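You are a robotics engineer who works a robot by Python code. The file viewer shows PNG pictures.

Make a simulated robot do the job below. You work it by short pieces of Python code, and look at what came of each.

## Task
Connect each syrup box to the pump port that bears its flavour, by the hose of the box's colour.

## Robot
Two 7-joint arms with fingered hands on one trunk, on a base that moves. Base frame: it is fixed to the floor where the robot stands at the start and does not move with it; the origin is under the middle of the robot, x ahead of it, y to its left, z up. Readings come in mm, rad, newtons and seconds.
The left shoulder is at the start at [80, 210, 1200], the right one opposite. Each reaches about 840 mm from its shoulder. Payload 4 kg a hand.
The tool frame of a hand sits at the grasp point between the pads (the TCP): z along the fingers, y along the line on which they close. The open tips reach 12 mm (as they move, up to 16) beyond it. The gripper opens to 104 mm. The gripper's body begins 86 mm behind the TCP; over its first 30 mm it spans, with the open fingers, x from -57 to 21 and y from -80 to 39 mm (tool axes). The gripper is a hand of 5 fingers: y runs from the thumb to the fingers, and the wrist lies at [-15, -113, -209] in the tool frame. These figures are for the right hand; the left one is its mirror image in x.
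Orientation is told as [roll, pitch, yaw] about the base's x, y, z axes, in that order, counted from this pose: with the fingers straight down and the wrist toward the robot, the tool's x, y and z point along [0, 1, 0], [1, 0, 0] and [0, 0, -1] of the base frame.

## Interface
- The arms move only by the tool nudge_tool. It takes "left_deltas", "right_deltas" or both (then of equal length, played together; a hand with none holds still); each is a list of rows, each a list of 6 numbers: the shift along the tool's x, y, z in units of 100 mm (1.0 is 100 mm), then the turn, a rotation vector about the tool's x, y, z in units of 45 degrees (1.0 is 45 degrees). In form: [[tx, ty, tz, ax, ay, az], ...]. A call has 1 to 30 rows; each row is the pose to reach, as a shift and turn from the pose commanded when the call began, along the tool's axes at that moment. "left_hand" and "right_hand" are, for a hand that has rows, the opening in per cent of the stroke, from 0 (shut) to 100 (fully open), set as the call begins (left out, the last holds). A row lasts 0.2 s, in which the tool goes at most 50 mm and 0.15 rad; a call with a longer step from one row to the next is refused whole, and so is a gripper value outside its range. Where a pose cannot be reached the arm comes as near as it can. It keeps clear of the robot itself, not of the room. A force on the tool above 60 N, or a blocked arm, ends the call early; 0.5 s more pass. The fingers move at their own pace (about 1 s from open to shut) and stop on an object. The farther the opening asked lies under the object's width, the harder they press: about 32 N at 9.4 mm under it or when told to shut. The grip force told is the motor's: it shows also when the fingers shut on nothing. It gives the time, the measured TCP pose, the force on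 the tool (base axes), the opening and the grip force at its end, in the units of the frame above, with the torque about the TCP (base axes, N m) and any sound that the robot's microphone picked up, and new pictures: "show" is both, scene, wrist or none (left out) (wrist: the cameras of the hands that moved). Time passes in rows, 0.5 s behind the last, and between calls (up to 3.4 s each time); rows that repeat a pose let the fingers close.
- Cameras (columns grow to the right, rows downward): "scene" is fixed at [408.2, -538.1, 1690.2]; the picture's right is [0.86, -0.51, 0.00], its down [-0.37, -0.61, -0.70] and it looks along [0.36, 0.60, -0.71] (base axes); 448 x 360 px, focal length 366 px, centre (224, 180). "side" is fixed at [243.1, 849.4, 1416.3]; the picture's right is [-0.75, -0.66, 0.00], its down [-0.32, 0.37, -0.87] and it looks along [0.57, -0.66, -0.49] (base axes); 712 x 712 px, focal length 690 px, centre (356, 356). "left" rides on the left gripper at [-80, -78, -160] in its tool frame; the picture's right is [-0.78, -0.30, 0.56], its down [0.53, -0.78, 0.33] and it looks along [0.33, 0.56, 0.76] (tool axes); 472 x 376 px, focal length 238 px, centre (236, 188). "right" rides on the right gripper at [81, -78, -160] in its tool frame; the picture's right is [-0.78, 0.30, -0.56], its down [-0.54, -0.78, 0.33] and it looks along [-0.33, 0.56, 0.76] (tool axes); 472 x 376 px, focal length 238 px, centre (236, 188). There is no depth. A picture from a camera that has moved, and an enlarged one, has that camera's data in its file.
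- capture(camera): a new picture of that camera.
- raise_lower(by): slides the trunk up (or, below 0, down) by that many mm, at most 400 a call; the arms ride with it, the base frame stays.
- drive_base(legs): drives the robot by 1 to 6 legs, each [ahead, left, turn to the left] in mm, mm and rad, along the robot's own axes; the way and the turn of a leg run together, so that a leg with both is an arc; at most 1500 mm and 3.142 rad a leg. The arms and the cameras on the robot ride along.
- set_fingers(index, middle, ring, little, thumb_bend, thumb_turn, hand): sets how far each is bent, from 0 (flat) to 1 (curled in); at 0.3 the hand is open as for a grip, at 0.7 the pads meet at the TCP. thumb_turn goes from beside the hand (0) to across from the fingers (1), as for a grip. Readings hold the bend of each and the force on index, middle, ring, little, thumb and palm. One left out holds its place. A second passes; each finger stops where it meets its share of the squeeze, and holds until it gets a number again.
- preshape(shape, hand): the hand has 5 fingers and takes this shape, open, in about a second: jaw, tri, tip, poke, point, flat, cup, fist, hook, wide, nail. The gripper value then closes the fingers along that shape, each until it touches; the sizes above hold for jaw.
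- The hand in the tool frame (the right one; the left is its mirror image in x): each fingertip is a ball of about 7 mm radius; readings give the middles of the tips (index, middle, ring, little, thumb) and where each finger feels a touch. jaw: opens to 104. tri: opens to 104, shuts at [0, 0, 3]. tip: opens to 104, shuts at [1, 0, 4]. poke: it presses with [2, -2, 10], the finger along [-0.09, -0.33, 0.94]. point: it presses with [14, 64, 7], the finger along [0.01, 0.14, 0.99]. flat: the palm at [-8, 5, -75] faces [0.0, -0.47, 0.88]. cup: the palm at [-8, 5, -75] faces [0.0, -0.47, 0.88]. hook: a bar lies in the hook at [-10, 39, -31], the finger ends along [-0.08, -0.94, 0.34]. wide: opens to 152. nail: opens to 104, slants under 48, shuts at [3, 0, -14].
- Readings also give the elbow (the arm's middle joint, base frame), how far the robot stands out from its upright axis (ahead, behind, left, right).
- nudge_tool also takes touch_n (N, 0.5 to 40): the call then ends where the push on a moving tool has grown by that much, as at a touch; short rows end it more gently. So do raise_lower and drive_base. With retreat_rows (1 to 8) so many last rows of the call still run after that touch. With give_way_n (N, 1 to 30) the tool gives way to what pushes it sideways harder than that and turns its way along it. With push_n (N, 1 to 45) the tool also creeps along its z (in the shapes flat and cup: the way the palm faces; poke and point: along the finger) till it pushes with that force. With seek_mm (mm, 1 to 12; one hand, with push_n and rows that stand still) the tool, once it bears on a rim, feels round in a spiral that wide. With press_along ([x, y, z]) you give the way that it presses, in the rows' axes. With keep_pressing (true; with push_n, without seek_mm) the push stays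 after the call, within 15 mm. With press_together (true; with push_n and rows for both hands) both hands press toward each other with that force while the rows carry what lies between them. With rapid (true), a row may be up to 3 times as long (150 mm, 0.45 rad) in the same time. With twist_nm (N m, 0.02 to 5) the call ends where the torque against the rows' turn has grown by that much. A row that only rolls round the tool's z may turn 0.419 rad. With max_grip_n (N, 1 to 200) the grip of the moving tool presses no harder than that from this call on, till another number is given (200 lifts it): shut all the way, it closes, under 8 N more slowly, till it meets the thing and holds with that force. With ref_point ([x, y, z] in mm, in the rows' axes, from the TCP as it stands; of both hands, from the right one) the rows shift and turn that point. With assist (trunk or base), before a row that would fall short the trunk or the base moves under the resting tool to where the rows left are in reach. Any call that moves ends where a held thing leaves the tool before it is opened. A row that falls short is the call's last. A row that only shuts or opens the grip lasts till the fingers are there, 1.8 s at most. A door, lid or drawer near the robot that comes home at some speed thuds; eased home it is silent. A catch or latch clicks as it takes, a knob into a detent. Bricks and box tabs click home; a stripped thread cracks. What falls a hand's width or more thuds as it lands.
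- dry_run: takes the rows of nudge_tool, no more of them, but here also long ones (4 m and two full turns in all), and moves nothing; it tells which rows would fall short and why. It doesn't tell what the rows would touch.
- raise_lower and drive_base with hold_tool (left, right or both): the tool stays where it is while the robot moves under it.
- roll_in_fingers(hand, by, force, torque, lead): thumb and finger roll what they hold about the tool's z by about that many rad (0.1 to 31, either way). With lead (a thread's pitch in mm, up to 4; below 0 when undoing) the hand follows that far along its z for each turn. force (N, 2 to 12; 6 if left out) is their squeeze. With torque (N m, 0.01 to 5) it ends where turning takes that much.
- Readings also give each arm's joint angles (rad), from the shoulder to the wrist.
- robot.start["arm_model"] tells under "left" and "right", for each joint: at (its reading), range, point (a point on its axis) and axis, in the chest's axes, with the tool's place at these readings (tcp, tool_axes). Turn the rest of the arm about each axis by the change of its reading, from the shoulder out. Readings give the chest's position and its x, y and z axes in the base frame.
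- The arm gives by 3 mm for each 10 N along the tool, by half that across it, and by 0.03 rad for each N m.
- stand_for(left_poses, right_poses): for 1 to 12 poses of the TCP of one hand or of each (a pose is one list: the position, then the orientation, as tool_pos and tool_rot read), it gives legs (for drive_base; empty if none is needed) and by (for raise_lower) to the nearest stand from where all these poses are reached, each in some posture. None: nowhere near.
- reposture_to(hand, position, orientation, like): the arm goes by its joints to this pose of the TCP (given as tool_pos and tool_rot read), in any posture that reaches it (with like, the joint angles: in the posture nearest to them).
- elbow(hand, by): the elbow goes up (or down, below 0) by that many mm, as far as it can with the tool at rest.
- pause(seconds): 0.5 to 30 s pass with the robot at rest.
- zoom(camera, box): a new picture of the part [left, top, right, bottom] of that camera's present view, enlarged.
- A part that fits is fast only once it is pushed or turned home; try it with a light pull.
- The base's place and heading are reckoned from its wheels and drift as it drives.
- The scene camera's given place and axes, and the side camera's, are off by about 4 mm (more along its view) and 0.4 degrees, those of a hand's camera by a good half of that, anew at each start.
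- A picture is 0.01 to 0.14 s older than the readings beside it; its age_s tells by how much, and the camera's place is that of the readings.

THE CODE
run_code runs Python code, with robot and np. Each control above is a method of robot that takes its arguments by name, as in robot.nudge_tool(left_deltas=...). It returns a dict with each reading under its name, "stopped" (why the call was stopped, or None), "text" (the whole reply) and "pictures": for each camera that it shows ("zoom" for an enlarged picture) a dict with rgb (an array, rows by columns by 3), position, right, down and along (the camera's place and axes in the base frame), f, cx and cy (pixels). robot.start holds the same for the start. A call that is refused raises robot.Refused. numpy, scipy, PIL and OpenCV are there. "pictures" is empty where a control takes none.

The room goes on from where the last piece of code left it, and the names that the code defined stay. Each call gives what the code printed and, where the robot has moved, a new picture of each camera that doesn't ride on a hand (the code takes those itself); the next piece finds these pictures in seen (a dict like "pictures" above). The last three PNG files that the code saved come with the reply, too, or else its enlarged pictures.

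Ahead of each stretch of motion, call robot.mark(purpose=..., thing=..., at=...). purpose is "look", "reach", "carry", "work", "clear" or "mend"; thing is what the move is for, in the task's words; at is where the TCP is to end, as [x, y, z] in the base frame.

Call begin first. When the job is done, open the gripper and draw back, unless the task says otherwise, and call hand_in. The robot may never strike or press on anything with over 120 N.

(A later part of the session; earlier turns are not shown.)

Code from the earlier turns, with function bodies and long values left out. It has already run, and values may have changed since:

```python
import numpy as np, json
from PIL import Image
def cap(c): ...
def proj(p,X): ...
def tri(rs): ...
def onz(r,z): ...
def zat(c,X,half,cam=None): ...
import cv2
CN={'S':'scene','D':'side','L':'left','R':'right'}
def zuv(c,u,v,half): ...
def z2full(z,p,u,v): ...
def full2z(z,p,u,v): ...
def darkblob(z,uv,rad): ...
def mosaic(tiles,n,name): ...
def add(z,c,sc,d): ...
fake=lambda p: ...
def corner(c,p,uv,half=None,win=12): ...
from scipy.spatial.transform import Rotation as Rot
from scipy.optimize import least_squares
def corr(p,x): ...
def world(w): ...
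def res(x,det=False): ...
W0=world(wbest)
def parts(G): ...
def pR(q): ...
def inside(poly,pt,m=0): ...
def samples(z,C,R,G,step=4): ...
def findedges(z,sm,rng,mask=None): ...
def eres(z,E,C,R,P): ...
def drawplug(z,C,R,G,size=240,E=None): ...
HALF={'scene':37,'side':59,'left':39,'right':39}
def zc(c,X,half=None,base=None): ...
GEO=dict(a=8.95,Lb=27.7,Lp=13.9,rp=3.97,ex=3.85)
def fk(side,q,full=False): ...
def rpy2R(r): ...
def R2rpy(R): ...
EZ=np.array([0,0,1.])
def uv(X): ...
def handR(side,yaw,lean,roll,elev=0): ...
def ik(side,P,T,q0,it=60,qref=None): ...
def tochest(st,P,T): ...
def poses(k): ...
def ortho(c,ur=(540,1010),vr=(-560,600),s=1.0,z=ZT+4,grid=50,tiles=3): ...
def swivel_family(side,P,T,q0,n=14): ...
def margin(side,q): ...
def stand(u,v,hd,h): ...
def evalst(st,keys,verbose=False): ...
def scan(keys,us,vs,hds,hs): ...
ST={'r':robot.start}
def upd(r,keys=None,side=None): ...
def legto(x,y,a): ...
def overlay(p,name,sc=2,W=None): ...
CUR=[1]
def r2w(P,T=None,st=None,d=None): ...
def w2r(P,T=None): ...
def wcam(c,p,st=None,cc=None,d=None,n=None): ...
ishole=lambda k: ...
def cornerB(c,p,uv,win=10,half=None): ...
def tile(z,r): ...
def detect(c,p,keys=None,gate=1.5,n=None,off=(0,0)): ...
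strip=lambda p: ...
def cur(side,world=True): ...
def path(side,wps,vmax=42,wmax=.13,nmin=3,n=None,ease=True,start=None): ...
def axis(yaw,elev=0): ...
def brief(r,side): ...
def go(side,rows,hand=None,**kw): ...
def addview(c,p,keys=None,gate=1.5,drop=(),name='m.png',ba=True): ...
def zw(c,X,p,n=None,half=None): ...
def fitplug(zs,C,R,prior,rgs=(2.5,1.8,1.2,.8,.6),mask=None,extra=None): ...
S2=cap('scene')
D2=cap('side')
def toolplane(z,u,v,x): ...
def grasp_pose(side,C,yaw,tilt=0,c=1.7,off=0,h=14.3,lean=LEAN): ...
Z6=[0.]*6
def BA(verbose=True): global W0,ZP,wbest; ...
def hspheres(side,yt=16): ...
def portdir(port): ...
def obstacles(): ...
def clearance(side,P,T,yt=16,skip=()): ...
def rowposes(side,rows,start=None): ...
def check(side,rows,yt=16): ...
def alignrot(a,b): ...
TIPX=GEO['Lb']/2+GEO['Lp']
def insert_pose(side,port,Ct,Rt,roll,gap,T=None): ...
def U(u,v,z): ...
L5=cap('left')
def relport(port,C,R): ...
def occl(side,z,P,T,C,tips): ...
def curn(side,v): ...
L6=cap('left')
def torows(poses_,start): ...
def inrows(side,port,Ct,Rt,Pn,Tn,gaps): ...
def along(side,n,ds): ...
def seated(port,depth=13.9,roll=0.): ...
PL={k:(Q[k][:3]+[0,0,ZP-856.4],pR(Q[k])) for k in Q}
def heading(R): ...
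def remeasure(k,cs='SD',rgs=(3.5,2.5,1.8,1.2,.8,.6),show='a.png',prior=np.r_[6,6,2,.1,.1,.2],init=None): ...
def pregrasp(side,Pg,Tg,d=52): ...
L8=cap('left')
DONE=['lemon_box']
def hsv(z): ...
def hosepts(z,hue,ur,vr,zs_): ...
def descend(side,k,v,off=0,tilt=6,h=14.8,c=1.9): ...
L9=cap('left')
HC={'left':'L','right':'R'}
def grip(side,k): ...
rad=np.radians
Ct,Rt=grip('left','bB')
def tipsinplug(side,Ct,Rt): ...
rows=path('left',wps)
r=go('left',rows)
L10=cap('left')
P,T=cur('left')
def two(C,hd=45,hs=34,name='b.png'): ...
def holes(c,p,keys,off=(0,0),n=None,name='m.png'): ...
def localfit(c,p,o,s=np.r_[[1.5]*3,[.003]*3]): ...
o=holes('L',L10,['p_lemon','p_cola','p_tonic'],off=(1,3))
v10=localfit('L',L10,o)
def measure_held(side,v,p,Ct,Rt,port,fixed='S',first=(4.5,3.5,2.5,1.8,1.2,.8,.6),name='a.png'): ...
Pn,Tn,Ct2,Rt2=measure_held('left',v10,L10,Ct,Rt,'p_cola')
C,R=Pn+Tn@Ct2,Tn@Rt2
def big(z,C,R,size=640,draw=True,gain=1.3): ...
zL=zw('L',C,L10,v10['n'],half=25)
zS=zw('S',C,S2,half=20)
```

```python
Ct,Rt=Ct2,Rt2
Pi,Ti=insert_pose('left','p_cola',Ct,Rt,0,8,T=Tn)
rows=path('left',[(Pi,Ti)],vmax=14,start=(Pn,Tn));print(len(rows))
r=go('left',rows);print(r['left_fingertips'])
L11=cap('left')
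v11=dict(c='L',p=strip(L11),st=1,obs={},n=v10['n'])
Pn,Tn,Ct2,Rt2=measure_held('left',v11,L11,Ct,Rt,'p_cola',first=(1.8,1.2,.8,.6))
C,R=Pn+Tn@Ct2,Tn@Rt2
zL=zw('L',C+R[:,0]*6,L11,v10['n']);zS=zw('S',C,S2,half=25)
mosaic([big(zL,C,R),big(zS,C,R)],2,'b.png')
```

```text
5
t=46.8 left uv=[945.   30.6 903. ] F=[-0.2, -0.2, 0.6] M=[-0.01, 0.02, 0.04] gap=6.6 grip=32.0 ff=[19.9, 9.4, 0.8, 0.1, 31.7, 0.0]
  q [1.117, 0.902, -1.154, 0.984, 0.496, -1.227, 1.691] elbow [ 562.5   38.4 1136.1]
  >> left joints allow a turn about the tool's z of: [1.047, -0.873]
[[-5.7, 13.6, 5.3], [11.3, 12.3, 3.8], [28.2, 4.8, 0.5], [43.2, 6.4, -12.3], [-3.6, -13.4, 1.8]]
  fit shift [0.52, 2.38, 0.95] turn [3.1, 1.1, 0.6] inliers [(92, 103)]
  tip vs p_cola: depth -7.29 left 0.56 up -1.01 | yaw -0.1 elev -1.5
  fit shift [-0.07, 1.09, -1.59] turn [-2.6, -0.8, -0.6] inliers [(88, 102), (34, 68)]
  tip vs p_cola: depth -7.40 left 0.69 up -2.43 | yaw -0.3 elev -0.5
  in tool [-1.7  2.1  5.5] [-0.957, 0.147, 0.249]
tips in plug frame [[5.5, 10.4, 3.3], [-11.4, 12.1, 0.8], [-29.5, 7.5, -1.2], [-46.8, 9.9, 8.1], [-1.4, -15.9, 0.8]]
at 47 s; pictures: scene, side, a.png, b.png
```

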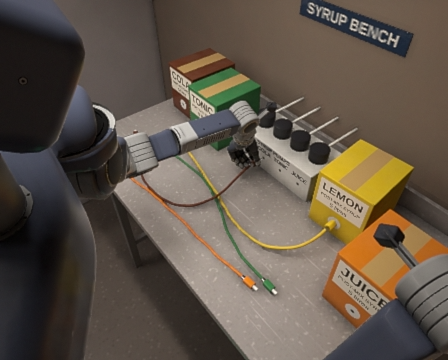

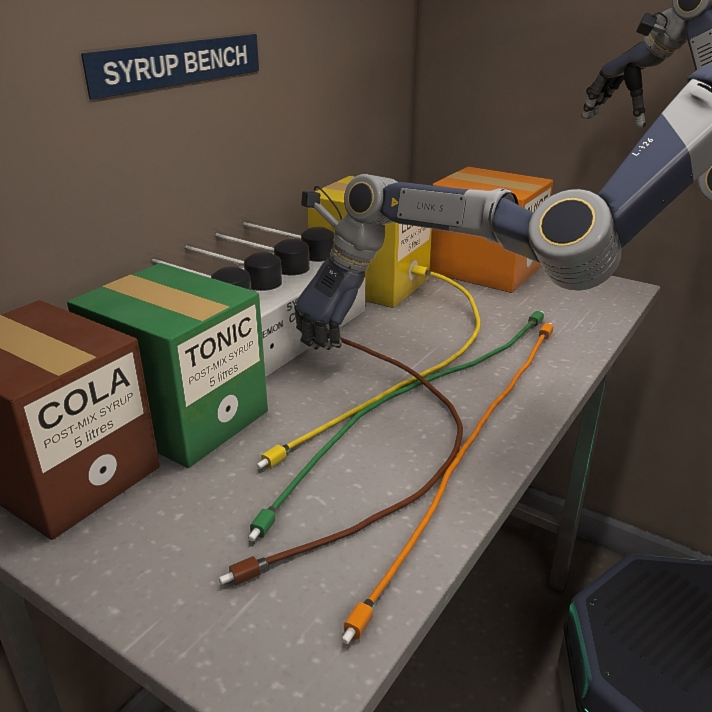

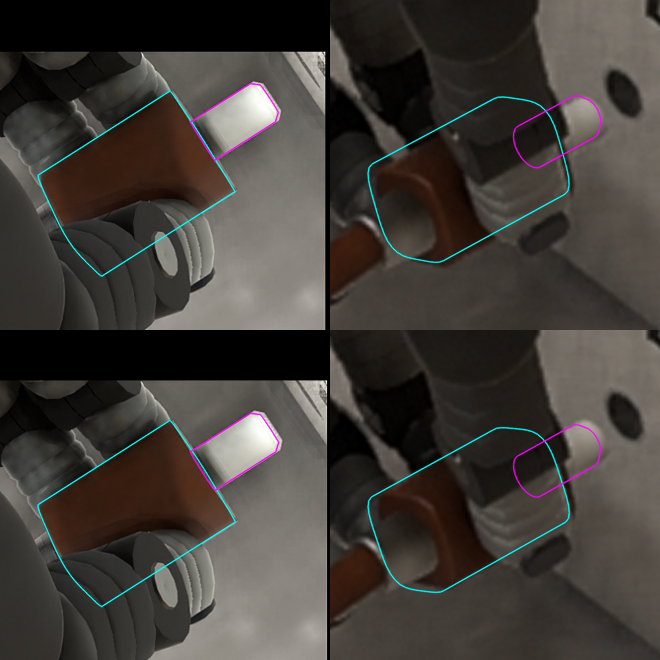

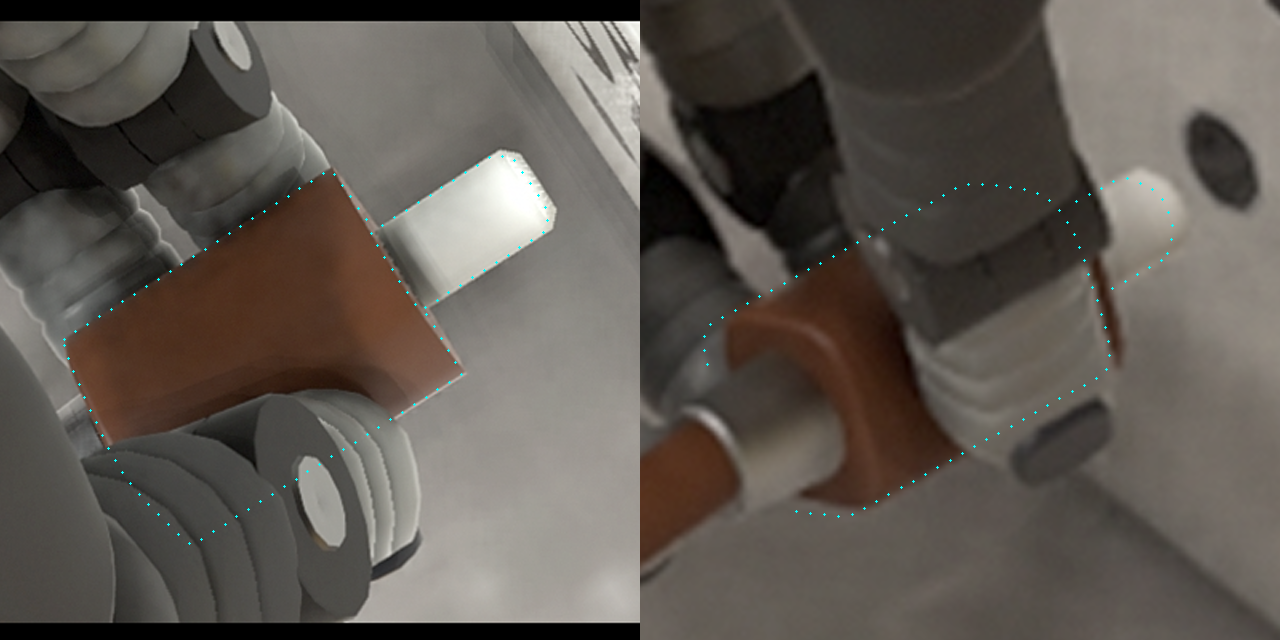

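```python
CT={}
for s,c in(('left','L'),('right','R')):
    p=robot.start['pictures'][s];P0=np.array(robot.start[s+'_tool_pos']);T0=rpy2R(robot.start[s+'_tool_rot'])
    B=np.array([p['right'],p['down'],p['along']]).T;CT[c]=(T0.T@(p['position']-P0),T0.T@B);print(c,CT[c][0],np.round(CT[c][1].T,3).tolist())
def toolof(c,p):
    B=np.array([p['right'],p['down'],p['along']]).T;U_,_,Vt=np.linalg.svd(B@CT[c][1].T);T=U_@Vt
    return r2w(p['position']-T@CT[c][0],T)
for p in(L5,L6,L8,L9,L10,L11,cap('left')):print(uv(toolof('L',p)[0]),p['age_s'])
print(uv(cur('left')[0]),np.degrees(Rot.from_matrix(toolof('L',L11)[1].T@cur('left')[1]).as_rotvec()))
r2=robot.capture(camera='left');print([k for k in r2.keys()][:8],r2['text'][:300])
```

```text
L [ -79.7  -75.9 -159.5] [[-0.777, -0.295, 0.556], [0.534, -0.777, 0.334], [0.333, 0.556, 0.761]]
R [  82.3  -77.1 -159.4] [[-0.776, 0.294, -0.559], [-0.534, -0.778, 0.332], [-0.337, 0.555, 0.76]]
[ 875.5 -288.4  904.9] 0.029
[ 913.5 -280.4  906.2] 0.029
[ 709.3 -222.6  911.9] 0.041
[ 737.  -208.9  865. ] 0.03
[911.3  29.8 903.7] 0.031
[947.2  29.2 904.6] 0.035
[947.2  29.2 904.6] 0.035
[945.   30.6 903. ] [-0.2  0.1 -0.1]
['stopped', 'text', 'taken', 'pictures'] taken
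at 47 s; pictures: none, as the robot has not moved
```

```python
CT['L']=(np.array([-80.4,-77.7,-159.8]),CT['L'][1]);CT['R']=(np.array([80.6,-77.7,-159.8]),CT['R'][1])
NS=np.r_[[0.7]*3,[0.0015]*3]
def curn(side,v):
    "tool pose from the picture's own camera pose, with its correction"
    c=v['c'];p=corr(v['p'],v['n']);return toolof(c,p)
q=wcam('L',L11);tl=[]
zz={}
for k in['p_lemon','p_cola','p_tonic']:
    u=proj(q,W0[k]);z=zuv('left',*u,25);zz[k]=z;w=full2z(z,L11,*u);im=z['rgb'].copy();cv2.circle(im,(int(w[0]),int(w[1])),3,(255,0,0),1);tl.append(im);print(k,w)
mosaic(tl,3,'a.png')
```

```text
p_lemon [240.5 188.2]
p_cola [236.4 185.2]
p_tonic [239.6 186.1]
at 47 s; pictures: a.png
```

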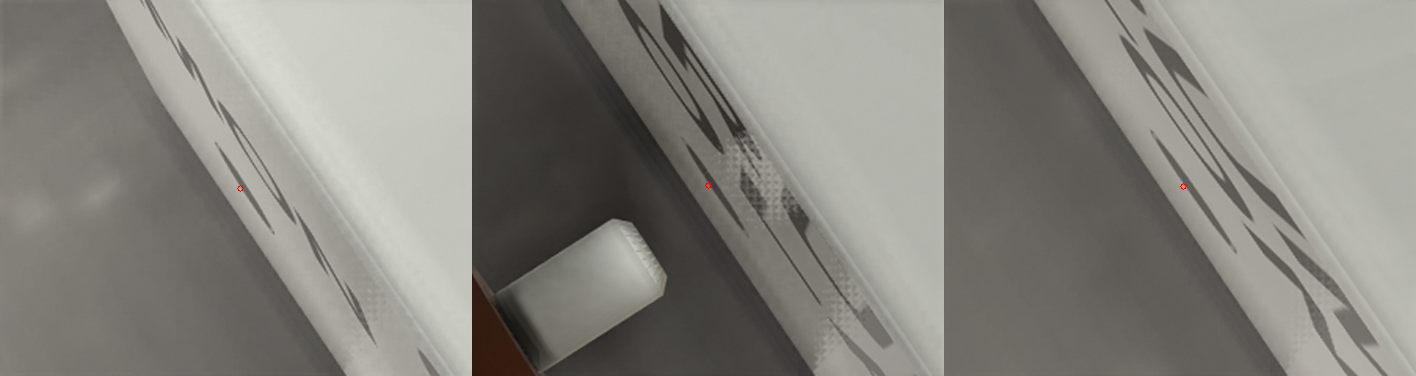

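```python
o={k:z2full(zz[k],L11,*w) for k,w in{'p_lemon':(245,187.5),'p_cola':(244,187),'p_tonic':(250,190.5)}.items()}
v11=localfit('L',L11,o)
Pn,Tn,Ct2,Rt2=measure_held('left',v11,L11,Ct+[0,2.5,0],Rt,'p_cola',first=(2.5,1.8,1.2,.8,.6))
C,R=Pn+Tn@Ct2,Tn@Rt2
zL=zw('L',C+R[:,0]*6,L11,v11['n']);zS=zw('S',C,S2,half=25)
mosaic([big(zL,C,R),big(zS,C,R)],2,'b.png')
```

```text
local n [-0.53, -0.21, 0.73, -0.03, 0.01, 0.04] res px [0.02, 0.01, -0.03, -0.02, 0.01, 0.01]
  fit shift [-1.61, -0.28, 0.35] turn [3.7, 1.4, 0.9] inliers [(89, 101)]
  tip vs p_cola: depth -8.41 left -1.34 up -0.79 | yaw -0.1 elev -1.9
  fit shift [0.24, -0.54, 0.5] turn [-4.0, -0.9, -0.2] inliers [(84, 102), (43, 74)]
  tip vs p_cola: depth -8.13 left -1.42 up 0.30 | yaw 0.2 elev -1.1
  in tool [-1.2  0.3  3. ] [-0.953, 0.16, 0.256]
tips in plug frame [[7.0, 12.2, 1.6], [-9.8, 14.2, -1.0], [-27.9, 10.0, -3.1], [-45.3, 12.4, 6.1], [-0.2, -13.9, -1.3]]
at 47 s; pictures: a.png, b.png
```

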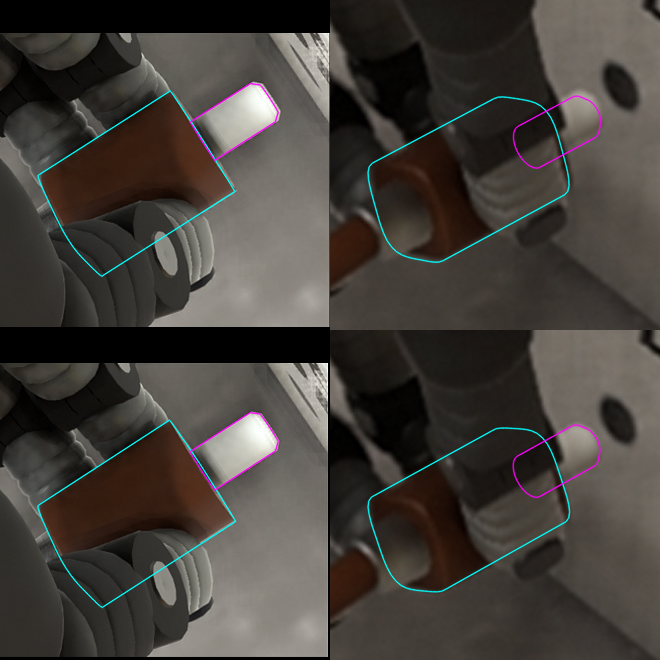

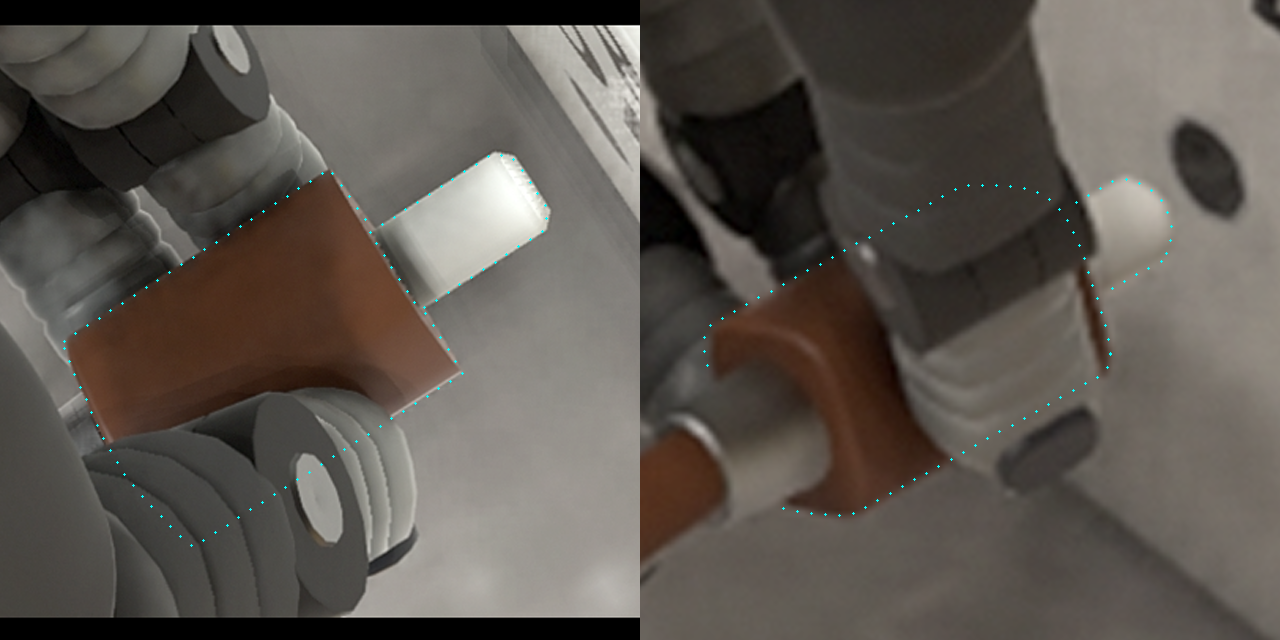

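```python
def insert(side,port,Pn,Tn,Ct,Rt,thing):
    n=axis(portdir(port));g0=-(Pn+Tn@(Ct+Rt[:,0]*TIPX)-W0[port])@n
    robot.mark(purpose='work',thing=thing,at=w2r(insert_pose(side,port,Ct,Rt,0,-14,T=Tn)[0]).round().tolist())
    gaps=[g for g in np.arange(g0-2.5,-7.5,-2.8)]+[-7.5]
    r=go(side,inrows(side,port,Ct,Rt,Pn,Tn,gaps),touch_n=7)
    P,T=cur(side);d=relport(port,P+T@Ct,T@Rt)[0]
    if d<4: print('NOT IN');return False
    ds=np.arange(2,21.5-min(d,7.5),2.)
    r=go(side,along(side,n,ds),touch_n=22)
    P,T=cur(side);d=relport(port,P+T@Ct,T@Rt)[0];print(r.get(side+'_touch'))
    return 'snap' in r['text']
def pull(side,port,Ct,Rt):
    n=axis(portdir(port));F=-np.array(ST['r'][side+'_wrist_force'])@n
    d=max(F,0)*.45+3.0
    r=go(side,along(side,n,[-d/2,-d,-d,-d]))
    P,T=cur(side);relport(port,P+T@Ct,T@Rt);print('pull N',round(np.array(r[side+'_wrist_force'])@n,1))
Ct,Rt=Ct2,Rt2
ok=insert('left','p_cola',Pn,Tn,Ct,Rt,'brown hose plug into the COLA pump port');print(ok)
if ok: pull('left','p_cola',Ct,Rt)
P,T=cur('left');two(P+T@Ct,40,28)
```

```text
t=48.2 left uv=[958.2  33.1 901.9] F=[-4.4, -1.0, 0.8] M=[0.01, -0.02, -0.03] gap=6.8 grip=32.2 ff=[19.7, 9.2, 1.1, 0.1, 32.5, 0.0]
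  q [1.082, 0.927, -1.161, 0.918, 0.515, -1.173, 1.698] elbow [ 570.8   33.8 1141.1]
  >> left joints allow a turn about the tool's z of: [1.047, -0.698]
  tip vs p_cola: depth 3.76 left 0.48 up -0.14 | yaw 0.4 elev 0.2
NOT IN
False
at 48 s; pictures: scene, side, b.png
```

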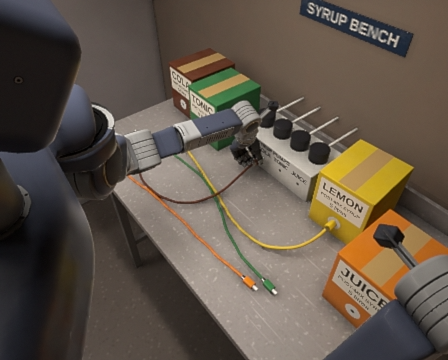

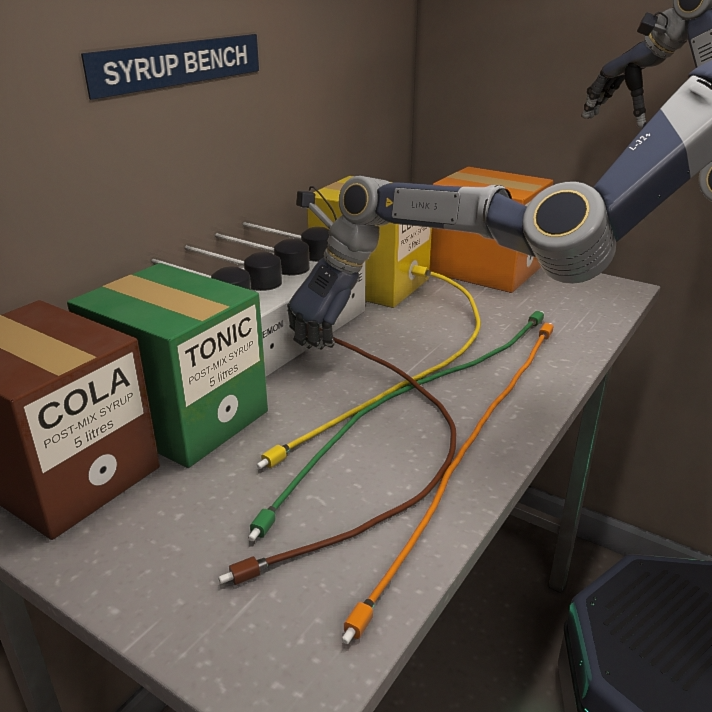

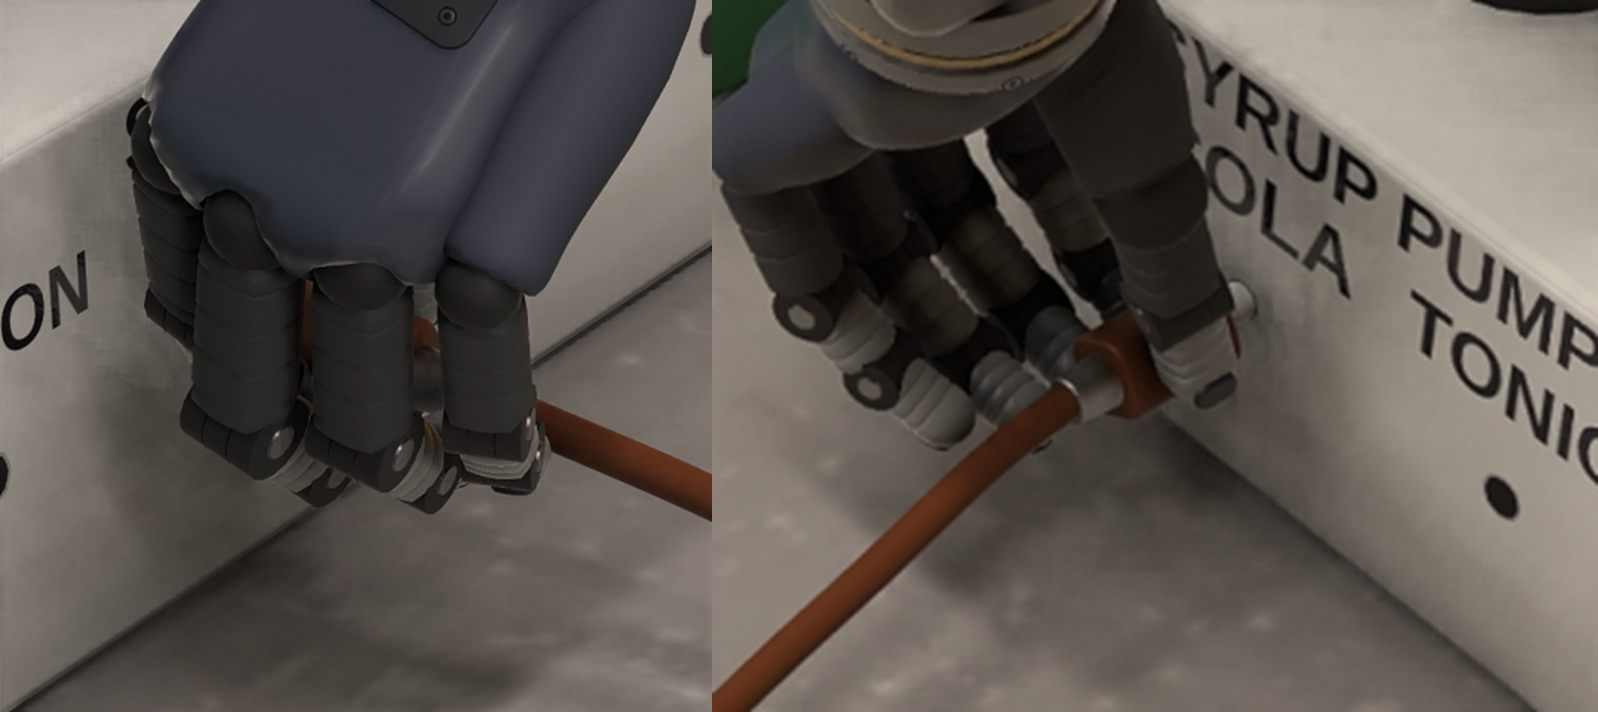

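```python
L12=cap('left');P,T=cur('left');C,R=P+T@Ct,T@Rt
zL=zw('L',C+R[:,0]*6,L12);zS=zw('S',C,S2,half=25)
C3,R3=fitplug([zS],C,R,np.r_[3,.5,.5,.1,.03,.03],rgs=(2.5,1.8,1.2,.8,.6));relport('p_cola',C3,R3)
Pq,Tq=toolof('L',L12)
mosaic([big(zL,Pq+Tq@Ct,Tq@Rt),big(zS,C3,R3)],2,'b.png')
```

```text
fit shift [0.75, -0.11, -0.45] turn [1.5, 0.6, 1.0] inliers [(44, 57)]
  tip vs p_cola: depth 4.51 left 0.42 up -0.96 | yaw 0.9 elev -0.8
at 48 s; pictures: b.png
```

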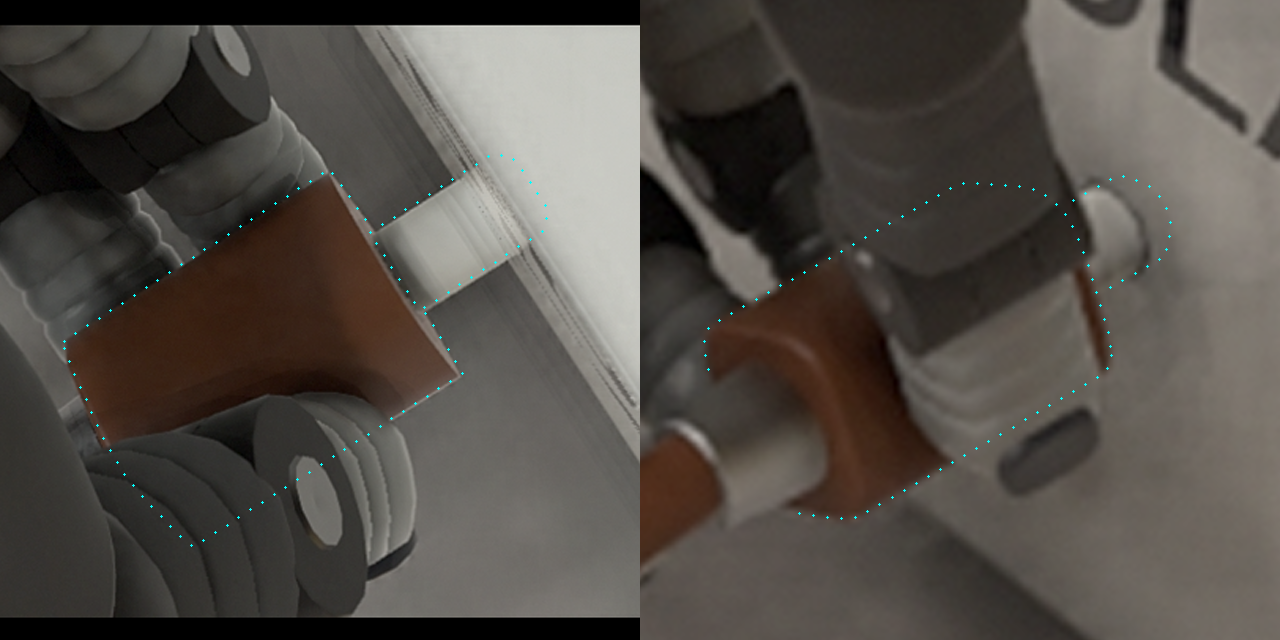

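```python
def press(side,port,Ct,Rt,total=13.,lim=22):
    n=axis(portdir(port));ds=np.linspace(0,total,int(np.ceil(total/2.2))+1)[1:]
    r=go(side,along(side,n,ds),touch_n=lim)
    P,T=cur(side);relport(port,P+T@Ct,T@Rt);print(r.get(side+'_touch'))
    return 'snap' in r['text']
ok=press('left','p_cola',Ct,Rt,13);print(ok)
if ok: pull('left','p_cola',Ct,Rt)
P,T=cur('left');two(P+T@Ct,40,28)
```

```text
t=49.9 left uv=[967.3  33.3 901.5] F=[-12.7, -2.0, 4.1] M=[0.01, -0.01, 0.01] gap=6.2 grip=31.9 ff=[20.4, 9.5, 1.9, 0.0, 34.3, 0.1]
  q [1.03, 0.955, -1.14, 0.838, 0.532, -1.152, 1.684] elbow [ 584.5   30.5 1148.1]
  >> left joints allow a turn about the tool's z of: [1.047, -0.698]
  >> heard: snap
  tip vs p_cola: depth 12.84 left 0.62 up -0.68 | yaw 0.4 elev -0.1
[[-6.7, 9.1, 5.1], [9.9, 7.0, 3.4], [23.5, 1.1, -0.9], None, [-0.5, -9.6, 3.0]]
True
t=50.7 left uv=[966.5  33.4 901.6] F=[1.9, 1.3, 2.1] M=[0.03, -0.06, 0.04] gap=6.1 grip=32.5 ff=[20.4, 9.1, 0.7, 0.0, 31.7, 0.0]
  q [1.056, 0.939, -1.143, 0.88, 0.518, -1.155, 1.691] elbow [ 575.7   31.6 1146.9]
  >> left joints allow a turn about the tool's z of: [1.047, -0.698]
  tip vs p_cola: depth 12.07 left 0.65 up -0.29 | yaw 0.2 elev 0.5
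pull N 2.1
at 51 s; pictures: scene, side, b.png
```

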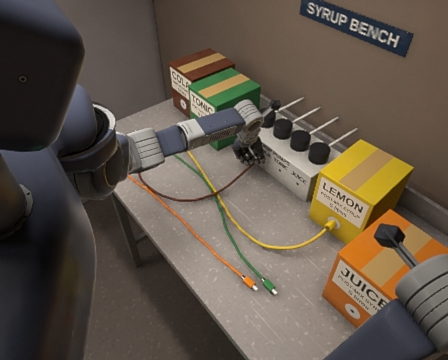

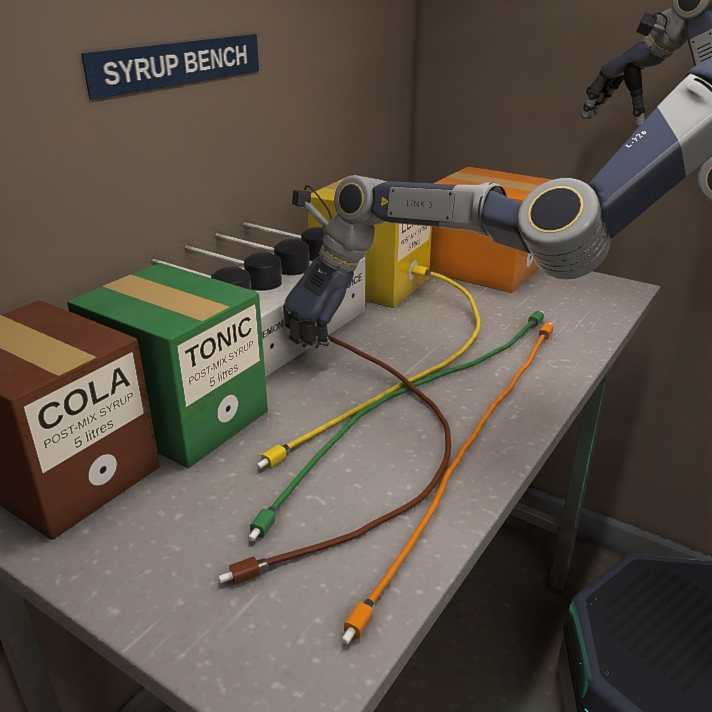

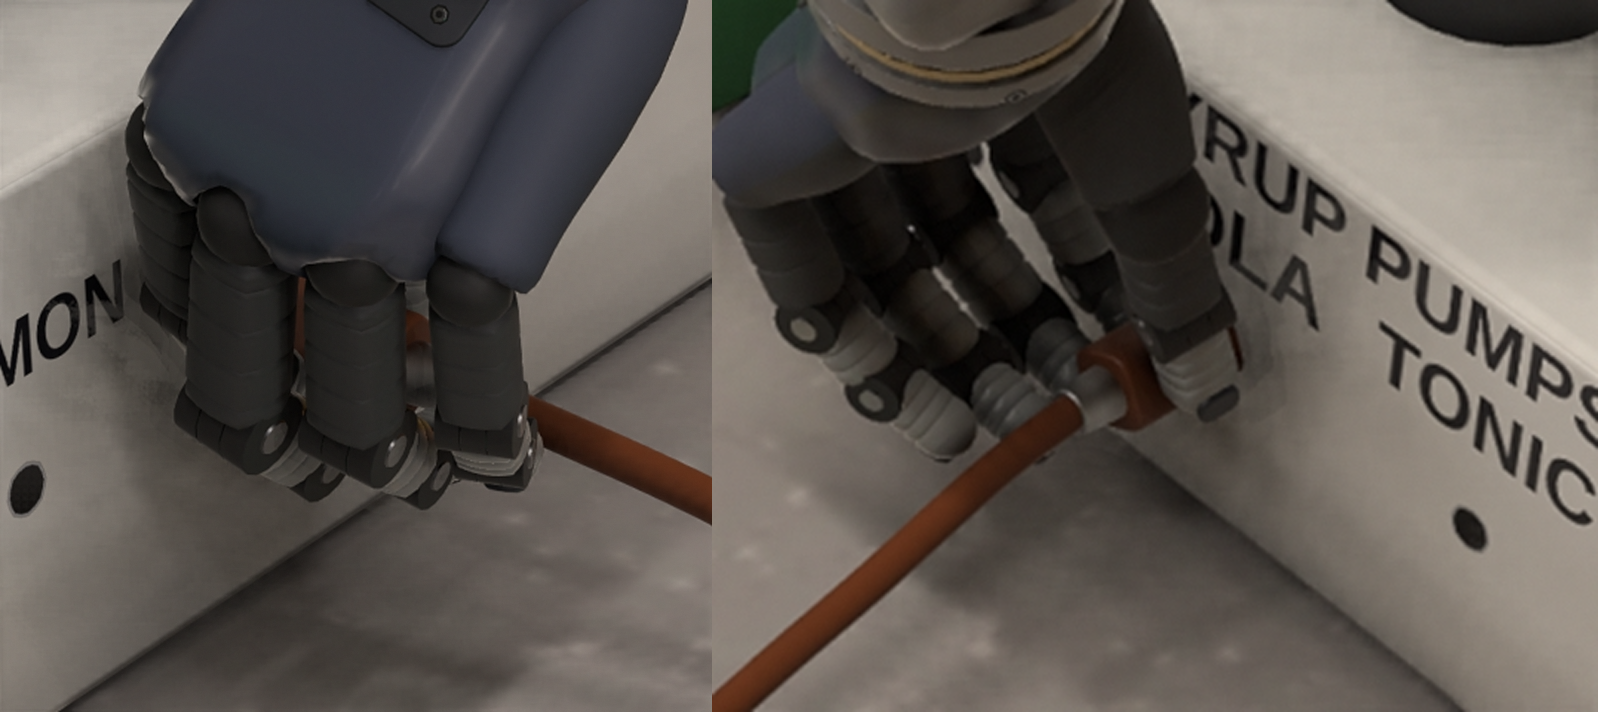

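```python
def depthfit(port,cs='S',roll=0.,d0=13.5,free=.25):
    C,R=seated(port,d0,rad(roll));zs=[zw(c,C,{'S':S2,'D':D2}[c],half={'S':25,'D':40}[c]) for c in cs]
    C,R=fitplug(zs,C,R,np.r_[4,free,free,.4,.02,.02],rgs=(2.5,1.8,1.2,.8,.6));relport(port,C,R)
    return [big(z,C,R,400) for z in zs]
t=depthfit('lemon_box','SD',-35)+depthfit('p_cola','S',-20)
mosaic(t,3,'a.png')
```

```text
fit shift [0.62, 0.3, 0.43] turn [-6.9, 1.0, -0.4] inliers [(86, 95), (69, 72)]
  tip vs lemon_box: depth 14.12 left 0.03 up -0.07 | yaw -1.0 elev -0.5
  fit shift [0.39, -0.12, -0.21] turn [-9.8, -0.7, -0.3] inliers [(42, 55)]
  tip vs p_cola: depth 13.89 left -0.16 up 0.22 | yaw 0.1 elev 0.8
at 51 s; pictures: a.png
```

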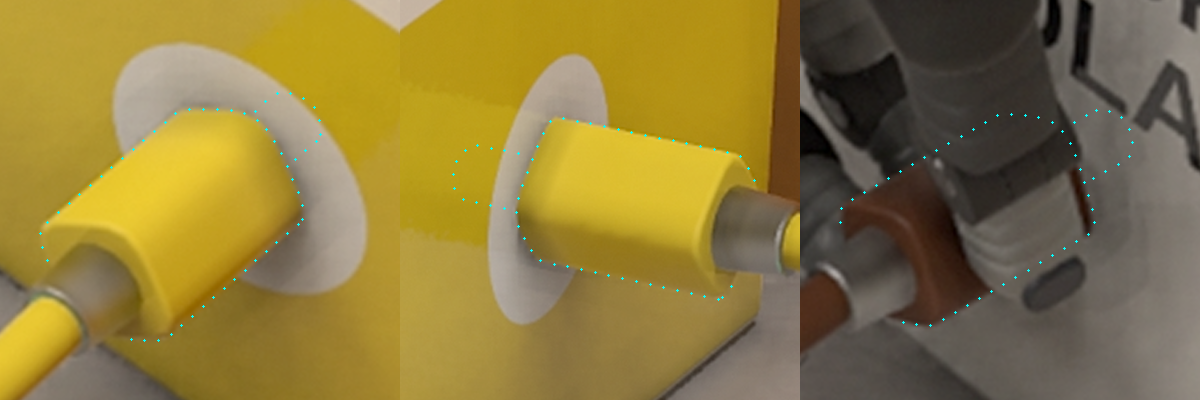

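```python
DONE.append('p_cola')
t=remeasure('gB',show=None)+remeasure('oB',show=None);mosaic(t,4,'m.png')
GL=rad(11)
def leave_and_reach(side,port,k,mid,thing0,thing1,off=0.,dry=False,tilt=3.5):
    C,R=PL[k];Pg,Tg=grasp_pose(side,C,heading(R),tilt=rad(tilt),off=off,h=13.8,c=2.2,lean=GL)
    P,T=cur(side);n=axis(portdir(port))
    w0=(P-T[:,2]*30-n*4,T);wps=mid+[(pregrasp(side,Pg,Tg,72)+EZ*14,Tg),(pregrasp(side,Pg,Tg,50),Tg)]
    if dry: check(side,path(side,[w0]+wps),21);return
    robot.mark(purpose='clear',thing=thing0,at=w2r(w0[0]).round().tolist())
    go(side,[Z6,Z6]+path(side,[w0],vmax=25,nmin=2,ease=False),25)
    robot.mark(purpose='reach',thing=thing1,at=w2r(Pg).round().tolist())
    go(side,path(side,wps))
mid=[(U(850,-80,975),handR('left',rad(-25),rad(13),rad(12)))]
leave_and_reach('left','p_cola','gB',mid,'','',dry=True)
```

```text
fit shift [-0.84, -0.11, 0.15] turn [1.6, 1.6, -0.4] inliers [(130, 141), (81, 84)]
gB [ 705.  -295.3  858.8] yaw -83.9 elev -0.4 roll 3.3
  fit shift [-2.19, 1.6, 0.14] turn [1.9, 1.0, 0.5] inliers [(130, 139), (77, 81)]
oB [ 672.2 -258.   858.9] yaw -76.6 elev -1.3 roll 2.9
17 rows [(2.8, 'pump', 1), (18.1, 'pump', 1), (41.0, 'pump', 1), (60.6, 'pump', 1), (79.9, 'pump', 1), (99.9, 'pump', 1), (121.1, 'pump', 1), (136.1, 'lemon', 1), (135.6, 'lemon', 2), (141.3, 'lemon', 2), (154.6, 'lemon', 2), (154.9, 'juice', 0), (133.8, 'juice', 1), (116.6, 'juice', 1), (105.3, 'juice', 2), (102.4, 'juice', 2), (101.3, 'juice', 2)]
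every row is in reach
left
at 51 s; pictures: scene, side, m.png
```

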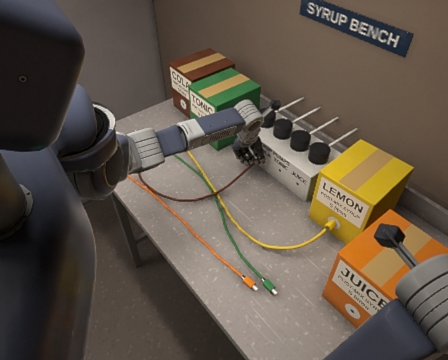

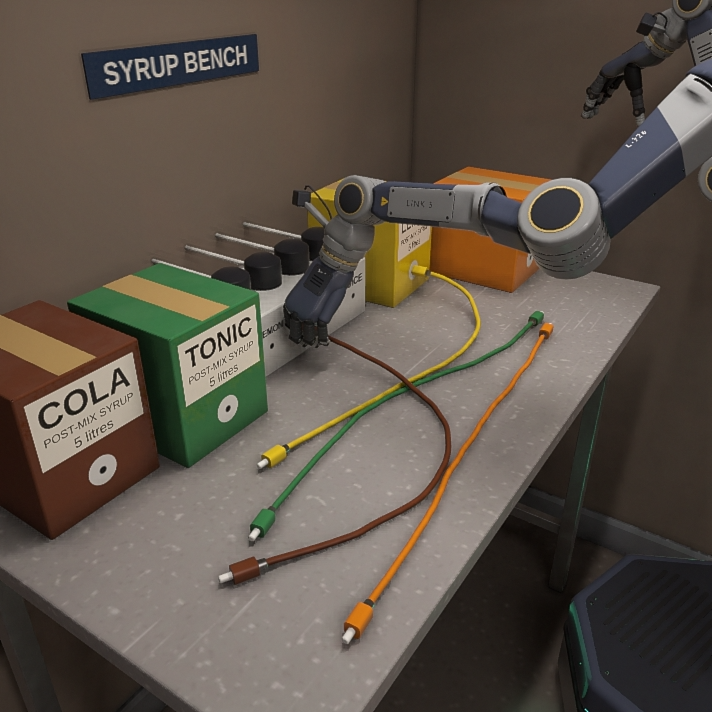

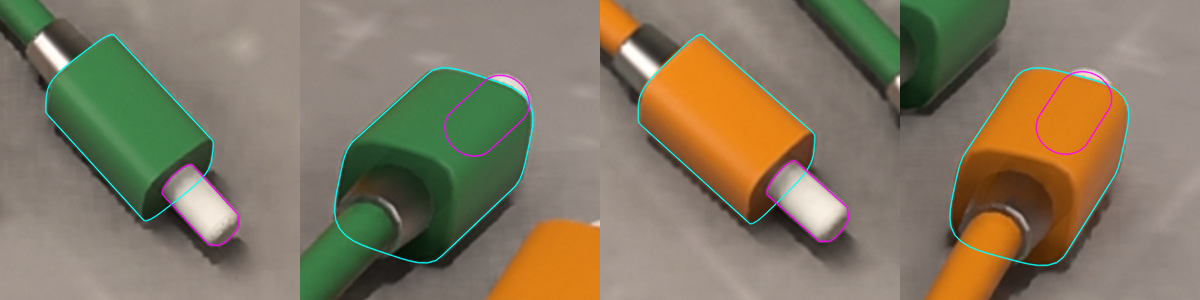

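```python
leave_and_reach('left','p_cola','gB',mid,'brown hose plug in the COLA pump port','green hose plug')
L13=cap('left');overlay(wcam('L',L13),'a.png')
def lookplug(side,k,p,keys,fixed='',drop=()):
    c=HC[side];o,t=detect(c,p,keys,gate=3.5)
    for d in list(drop)+DONE:o.pop(d,None)
    if t:mosaic(t,10,'m.png')
    v=localfit(c,p,o,NS) if o else dict(c=c,p=strip(p),st=CUR[0],obs={},n=np.zeros(6))
    C,R=PL[k];zs=[zw(c,C,p,v['n'])]+[zw(f,C,{'S':S2,'D':D2}[f]) for f in fixed]
    C1,R1=fitplug(zs,np.r_[C[:2],C[2]],R,np.r_[3,3,.5,.1,.05,.1]);PL[k]=(C1,R1);print(uv(C1),np.degrees(heading(R1)),np.degrees(np.arcsin(R1[2,:2])))
    mosaic([drawplug(z,C1,R1,GEO,330) for z in zs],len(zs),'b.png');return v
v13=lookplug('left','gB',L13,['p_','lemon_l','juice_l','juice_box'])
```

```text
t=53.3 left uv=[953.4  43.2 927.8] F=[0.6, 0.2, 0.3] M=[0.0, 0.01, -0.01] gap=26.1 grip=0.0 ff=[0.0, 0.0, 0.0, 0.0, 0.0, 0.1]
  q [1.131, 0.941, -1.134, 0.997, 0.517, -1.241, 1.667] elbow [ 563.2   41.4 1146. ]
  >> left joints allow a turn about the tool's z of: [1.047, -0.873]
t=57.5 left uv=[ 680.8 -302.9  910.1] F=[0.2, 0.0, 0.0] M=[-0.01, -0.02, 0.04] gap=26.2 grip=0.0 ff=[0.1, 0.0, 0.0, 0.1, 0.0, 0.0]
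  q [1.388, 0.735, -2.346, 2.032, -0.194, -1.203, 1.571] elbow [ 502.4   53.  1113.8]
  >> left joints allow a turn about the tool's z of: [6.109, -1.92]
  local n [0.35, 0.61, -0.9, -0.03, -0.02, -0.02] res px [-0.01, -0.03, 0.01, -0.01, 0.05, -0.06, 0.01, 0.03, -0.04, 0.01, -0.01, 0.06, 0.01, 0.02, 0.0, 0.01]
  fit shift [0.04, 0.11, 0.01] turn [-2.1, -0.4, -0.2] inliers [(136, 136)]
[ 705.1 -295.3  858.8] -84.16718207574753 [0.  1.2]
at 58 s; pictures: scene, side, a.png, m.png, b.png
```

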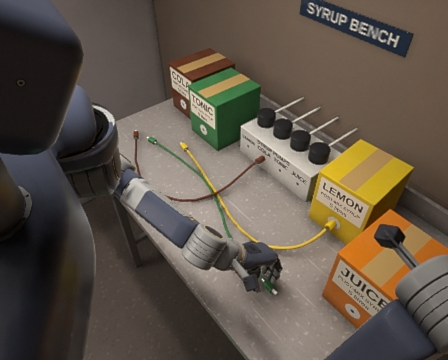

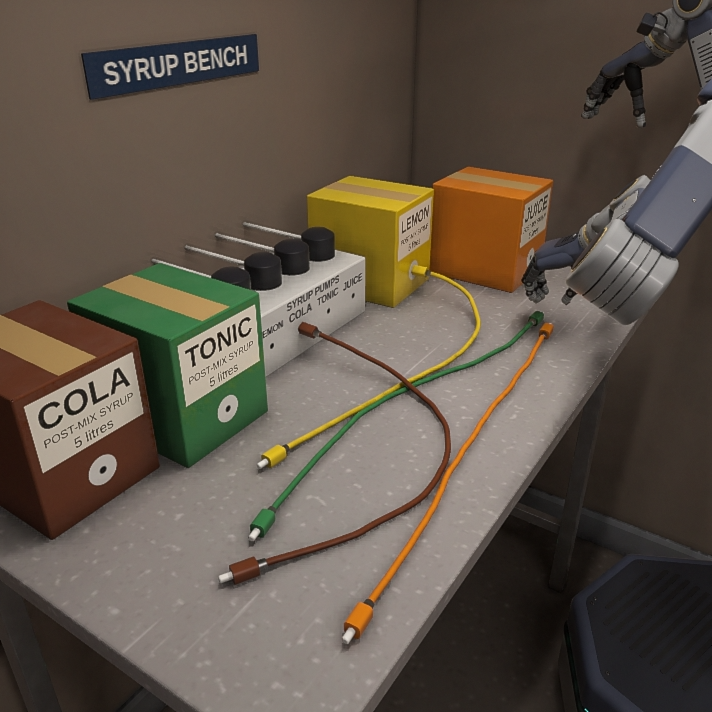

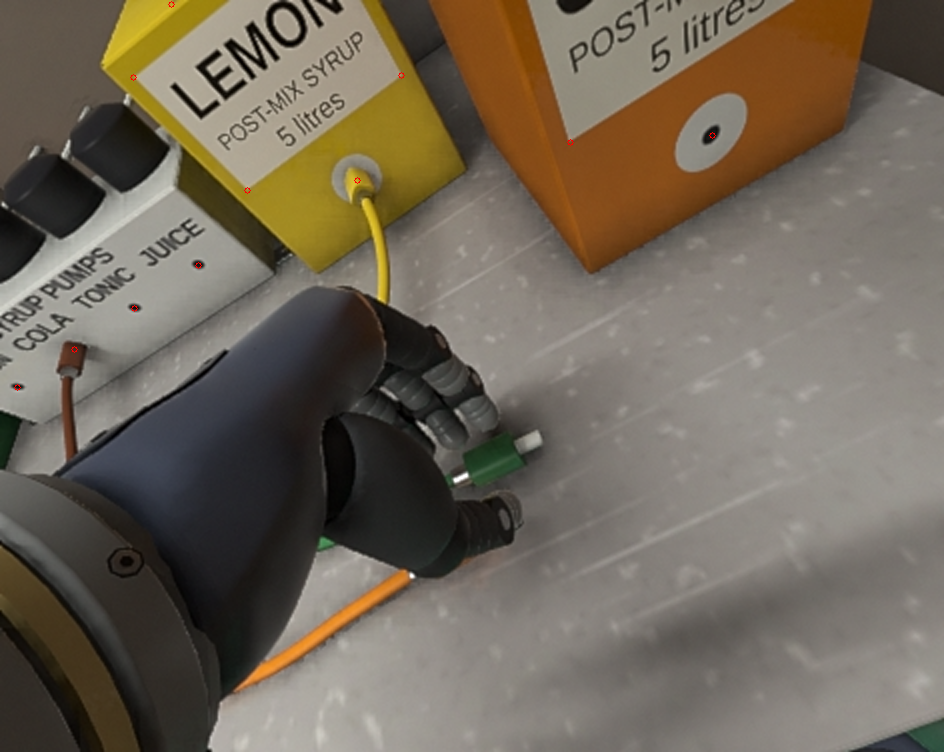

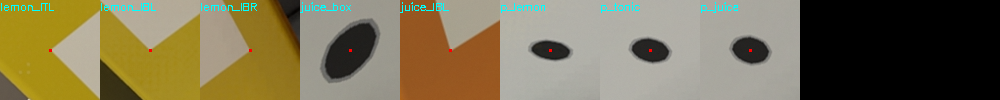

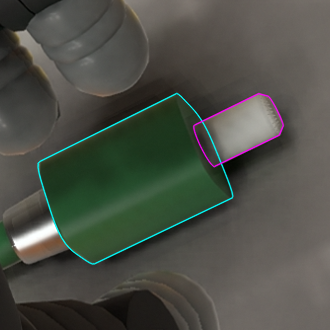

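```python
def descend(side,k,v,off=0,tilt=3.5,h=13.8,c=2.0,lean=GL):
    C,R=PL[k];Pn,Tn=curn(side,v)
    Pg,Tg=grasp_pose(side,C,heading(R),tilt=np.radians(tilt),off=off,h=h,c=c,lean=lean)
    rows=path(side,[(Pg+EZ*20,Tg),(Pg,Tg)],vmax=8,wmax=.03,start=(Pn,Tn))
    r=go(side,rows,touch_n=4);print('  touch',r.get(side+'_touch'))
    c_=HC[side];p=cap(side);z=zw(c_,C,p);C1,R1=fitplug([z],C,R,np.r_[3,3,.7,.1,.05,.1]);P,T=toolof(c_,p)
    Ct,Rt=T.T@(C1-P),T.T@R1;print('  in tool',Ct,np.round(Rt[:,0],3).tolist(),'z',P[2].round(1),cur(side)[0][2]);tipsinplug(side,Ct,Rt);PL[k]=(C1,R1)
    Image.fromarray(drawplug(z,C1,R1,GEO,400)).save('a.png');return Ct,Rt
def grip(side,k):
    r=go(side,[Z6],0);print(r[side+'_fingertips'],r.get(side+'_touch'))
    c=HC[side];p=cap(side);C,R=PL[k];z=zw(c,C,p)
    C,R=fitplug([z],C,R,np.r_[3,3,.7,.15,.06,.1],rgs=(3.5,2.5,1.8,1.2,.8,.6));P,T=toolof(c,p)
    Image.fromarray(drawplug(z,C,R,GEO,400)).save('a.png')
    Ct,Rt=T.T@(C-P),T.T@R;print('in tool',Ct,np.round(Rt[:,0],3).tolist(),'lean',np.degrees(np.arcsin(Rt[2,0])).round(1));tipsinplug(side,Ct,Rt);return Ct,Rt
Ct,Rt=descend('left','gB',v13,off=.5)
two(PL['gB'][0],35,28)
```

```text
STOPPED: stopped in row 10 (left hand): the force on the tool changed by as much as was asked; the commanded pose now lies on the row's line, as far along as the tool got
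t=60.8 left uv=[ 704.8 -293.1  863.9] F=[0.2, -0.3, -0.5] M=[0.02, -0.01, 0.02] gap=25.9 grip=0.0 ff=[0.1, 0.1, 0.1, 0.0, 0.0, 0.0]
  q [1.391, 0.726, -2.335, 1.852, -0.206, -1.03, 1.593] elbow [ 501.    50.4 1113.2]
  >> left joints allow a turn about the tool's z of: [5.934, -1.571]
  >> stopped in row 10 (left hand): the force on the tool changed by as much as was asked; the commanded pose now lies on the row's line, as far along as the tool got
  touch None
  fit shift [0.89, -0.22, -0.01] turn [-1.1, 0.2, 0.0] inliers [(134, 136)]
  in tool [-0.9 -1.6  4.8] [-0.981, 0.001, 0.193] z 863.4 863.8999999999999
tips in plug frame [[4.1, 20.7, 3.3], [-11.4, 21.1, 0.3], [-28.7, 22.7, 0.7], [-45.2, 24.1, 8.4], [-1.5, -19.5, 0.3]]
at 61 s; pictures: scene, side, a.png, b.png
```

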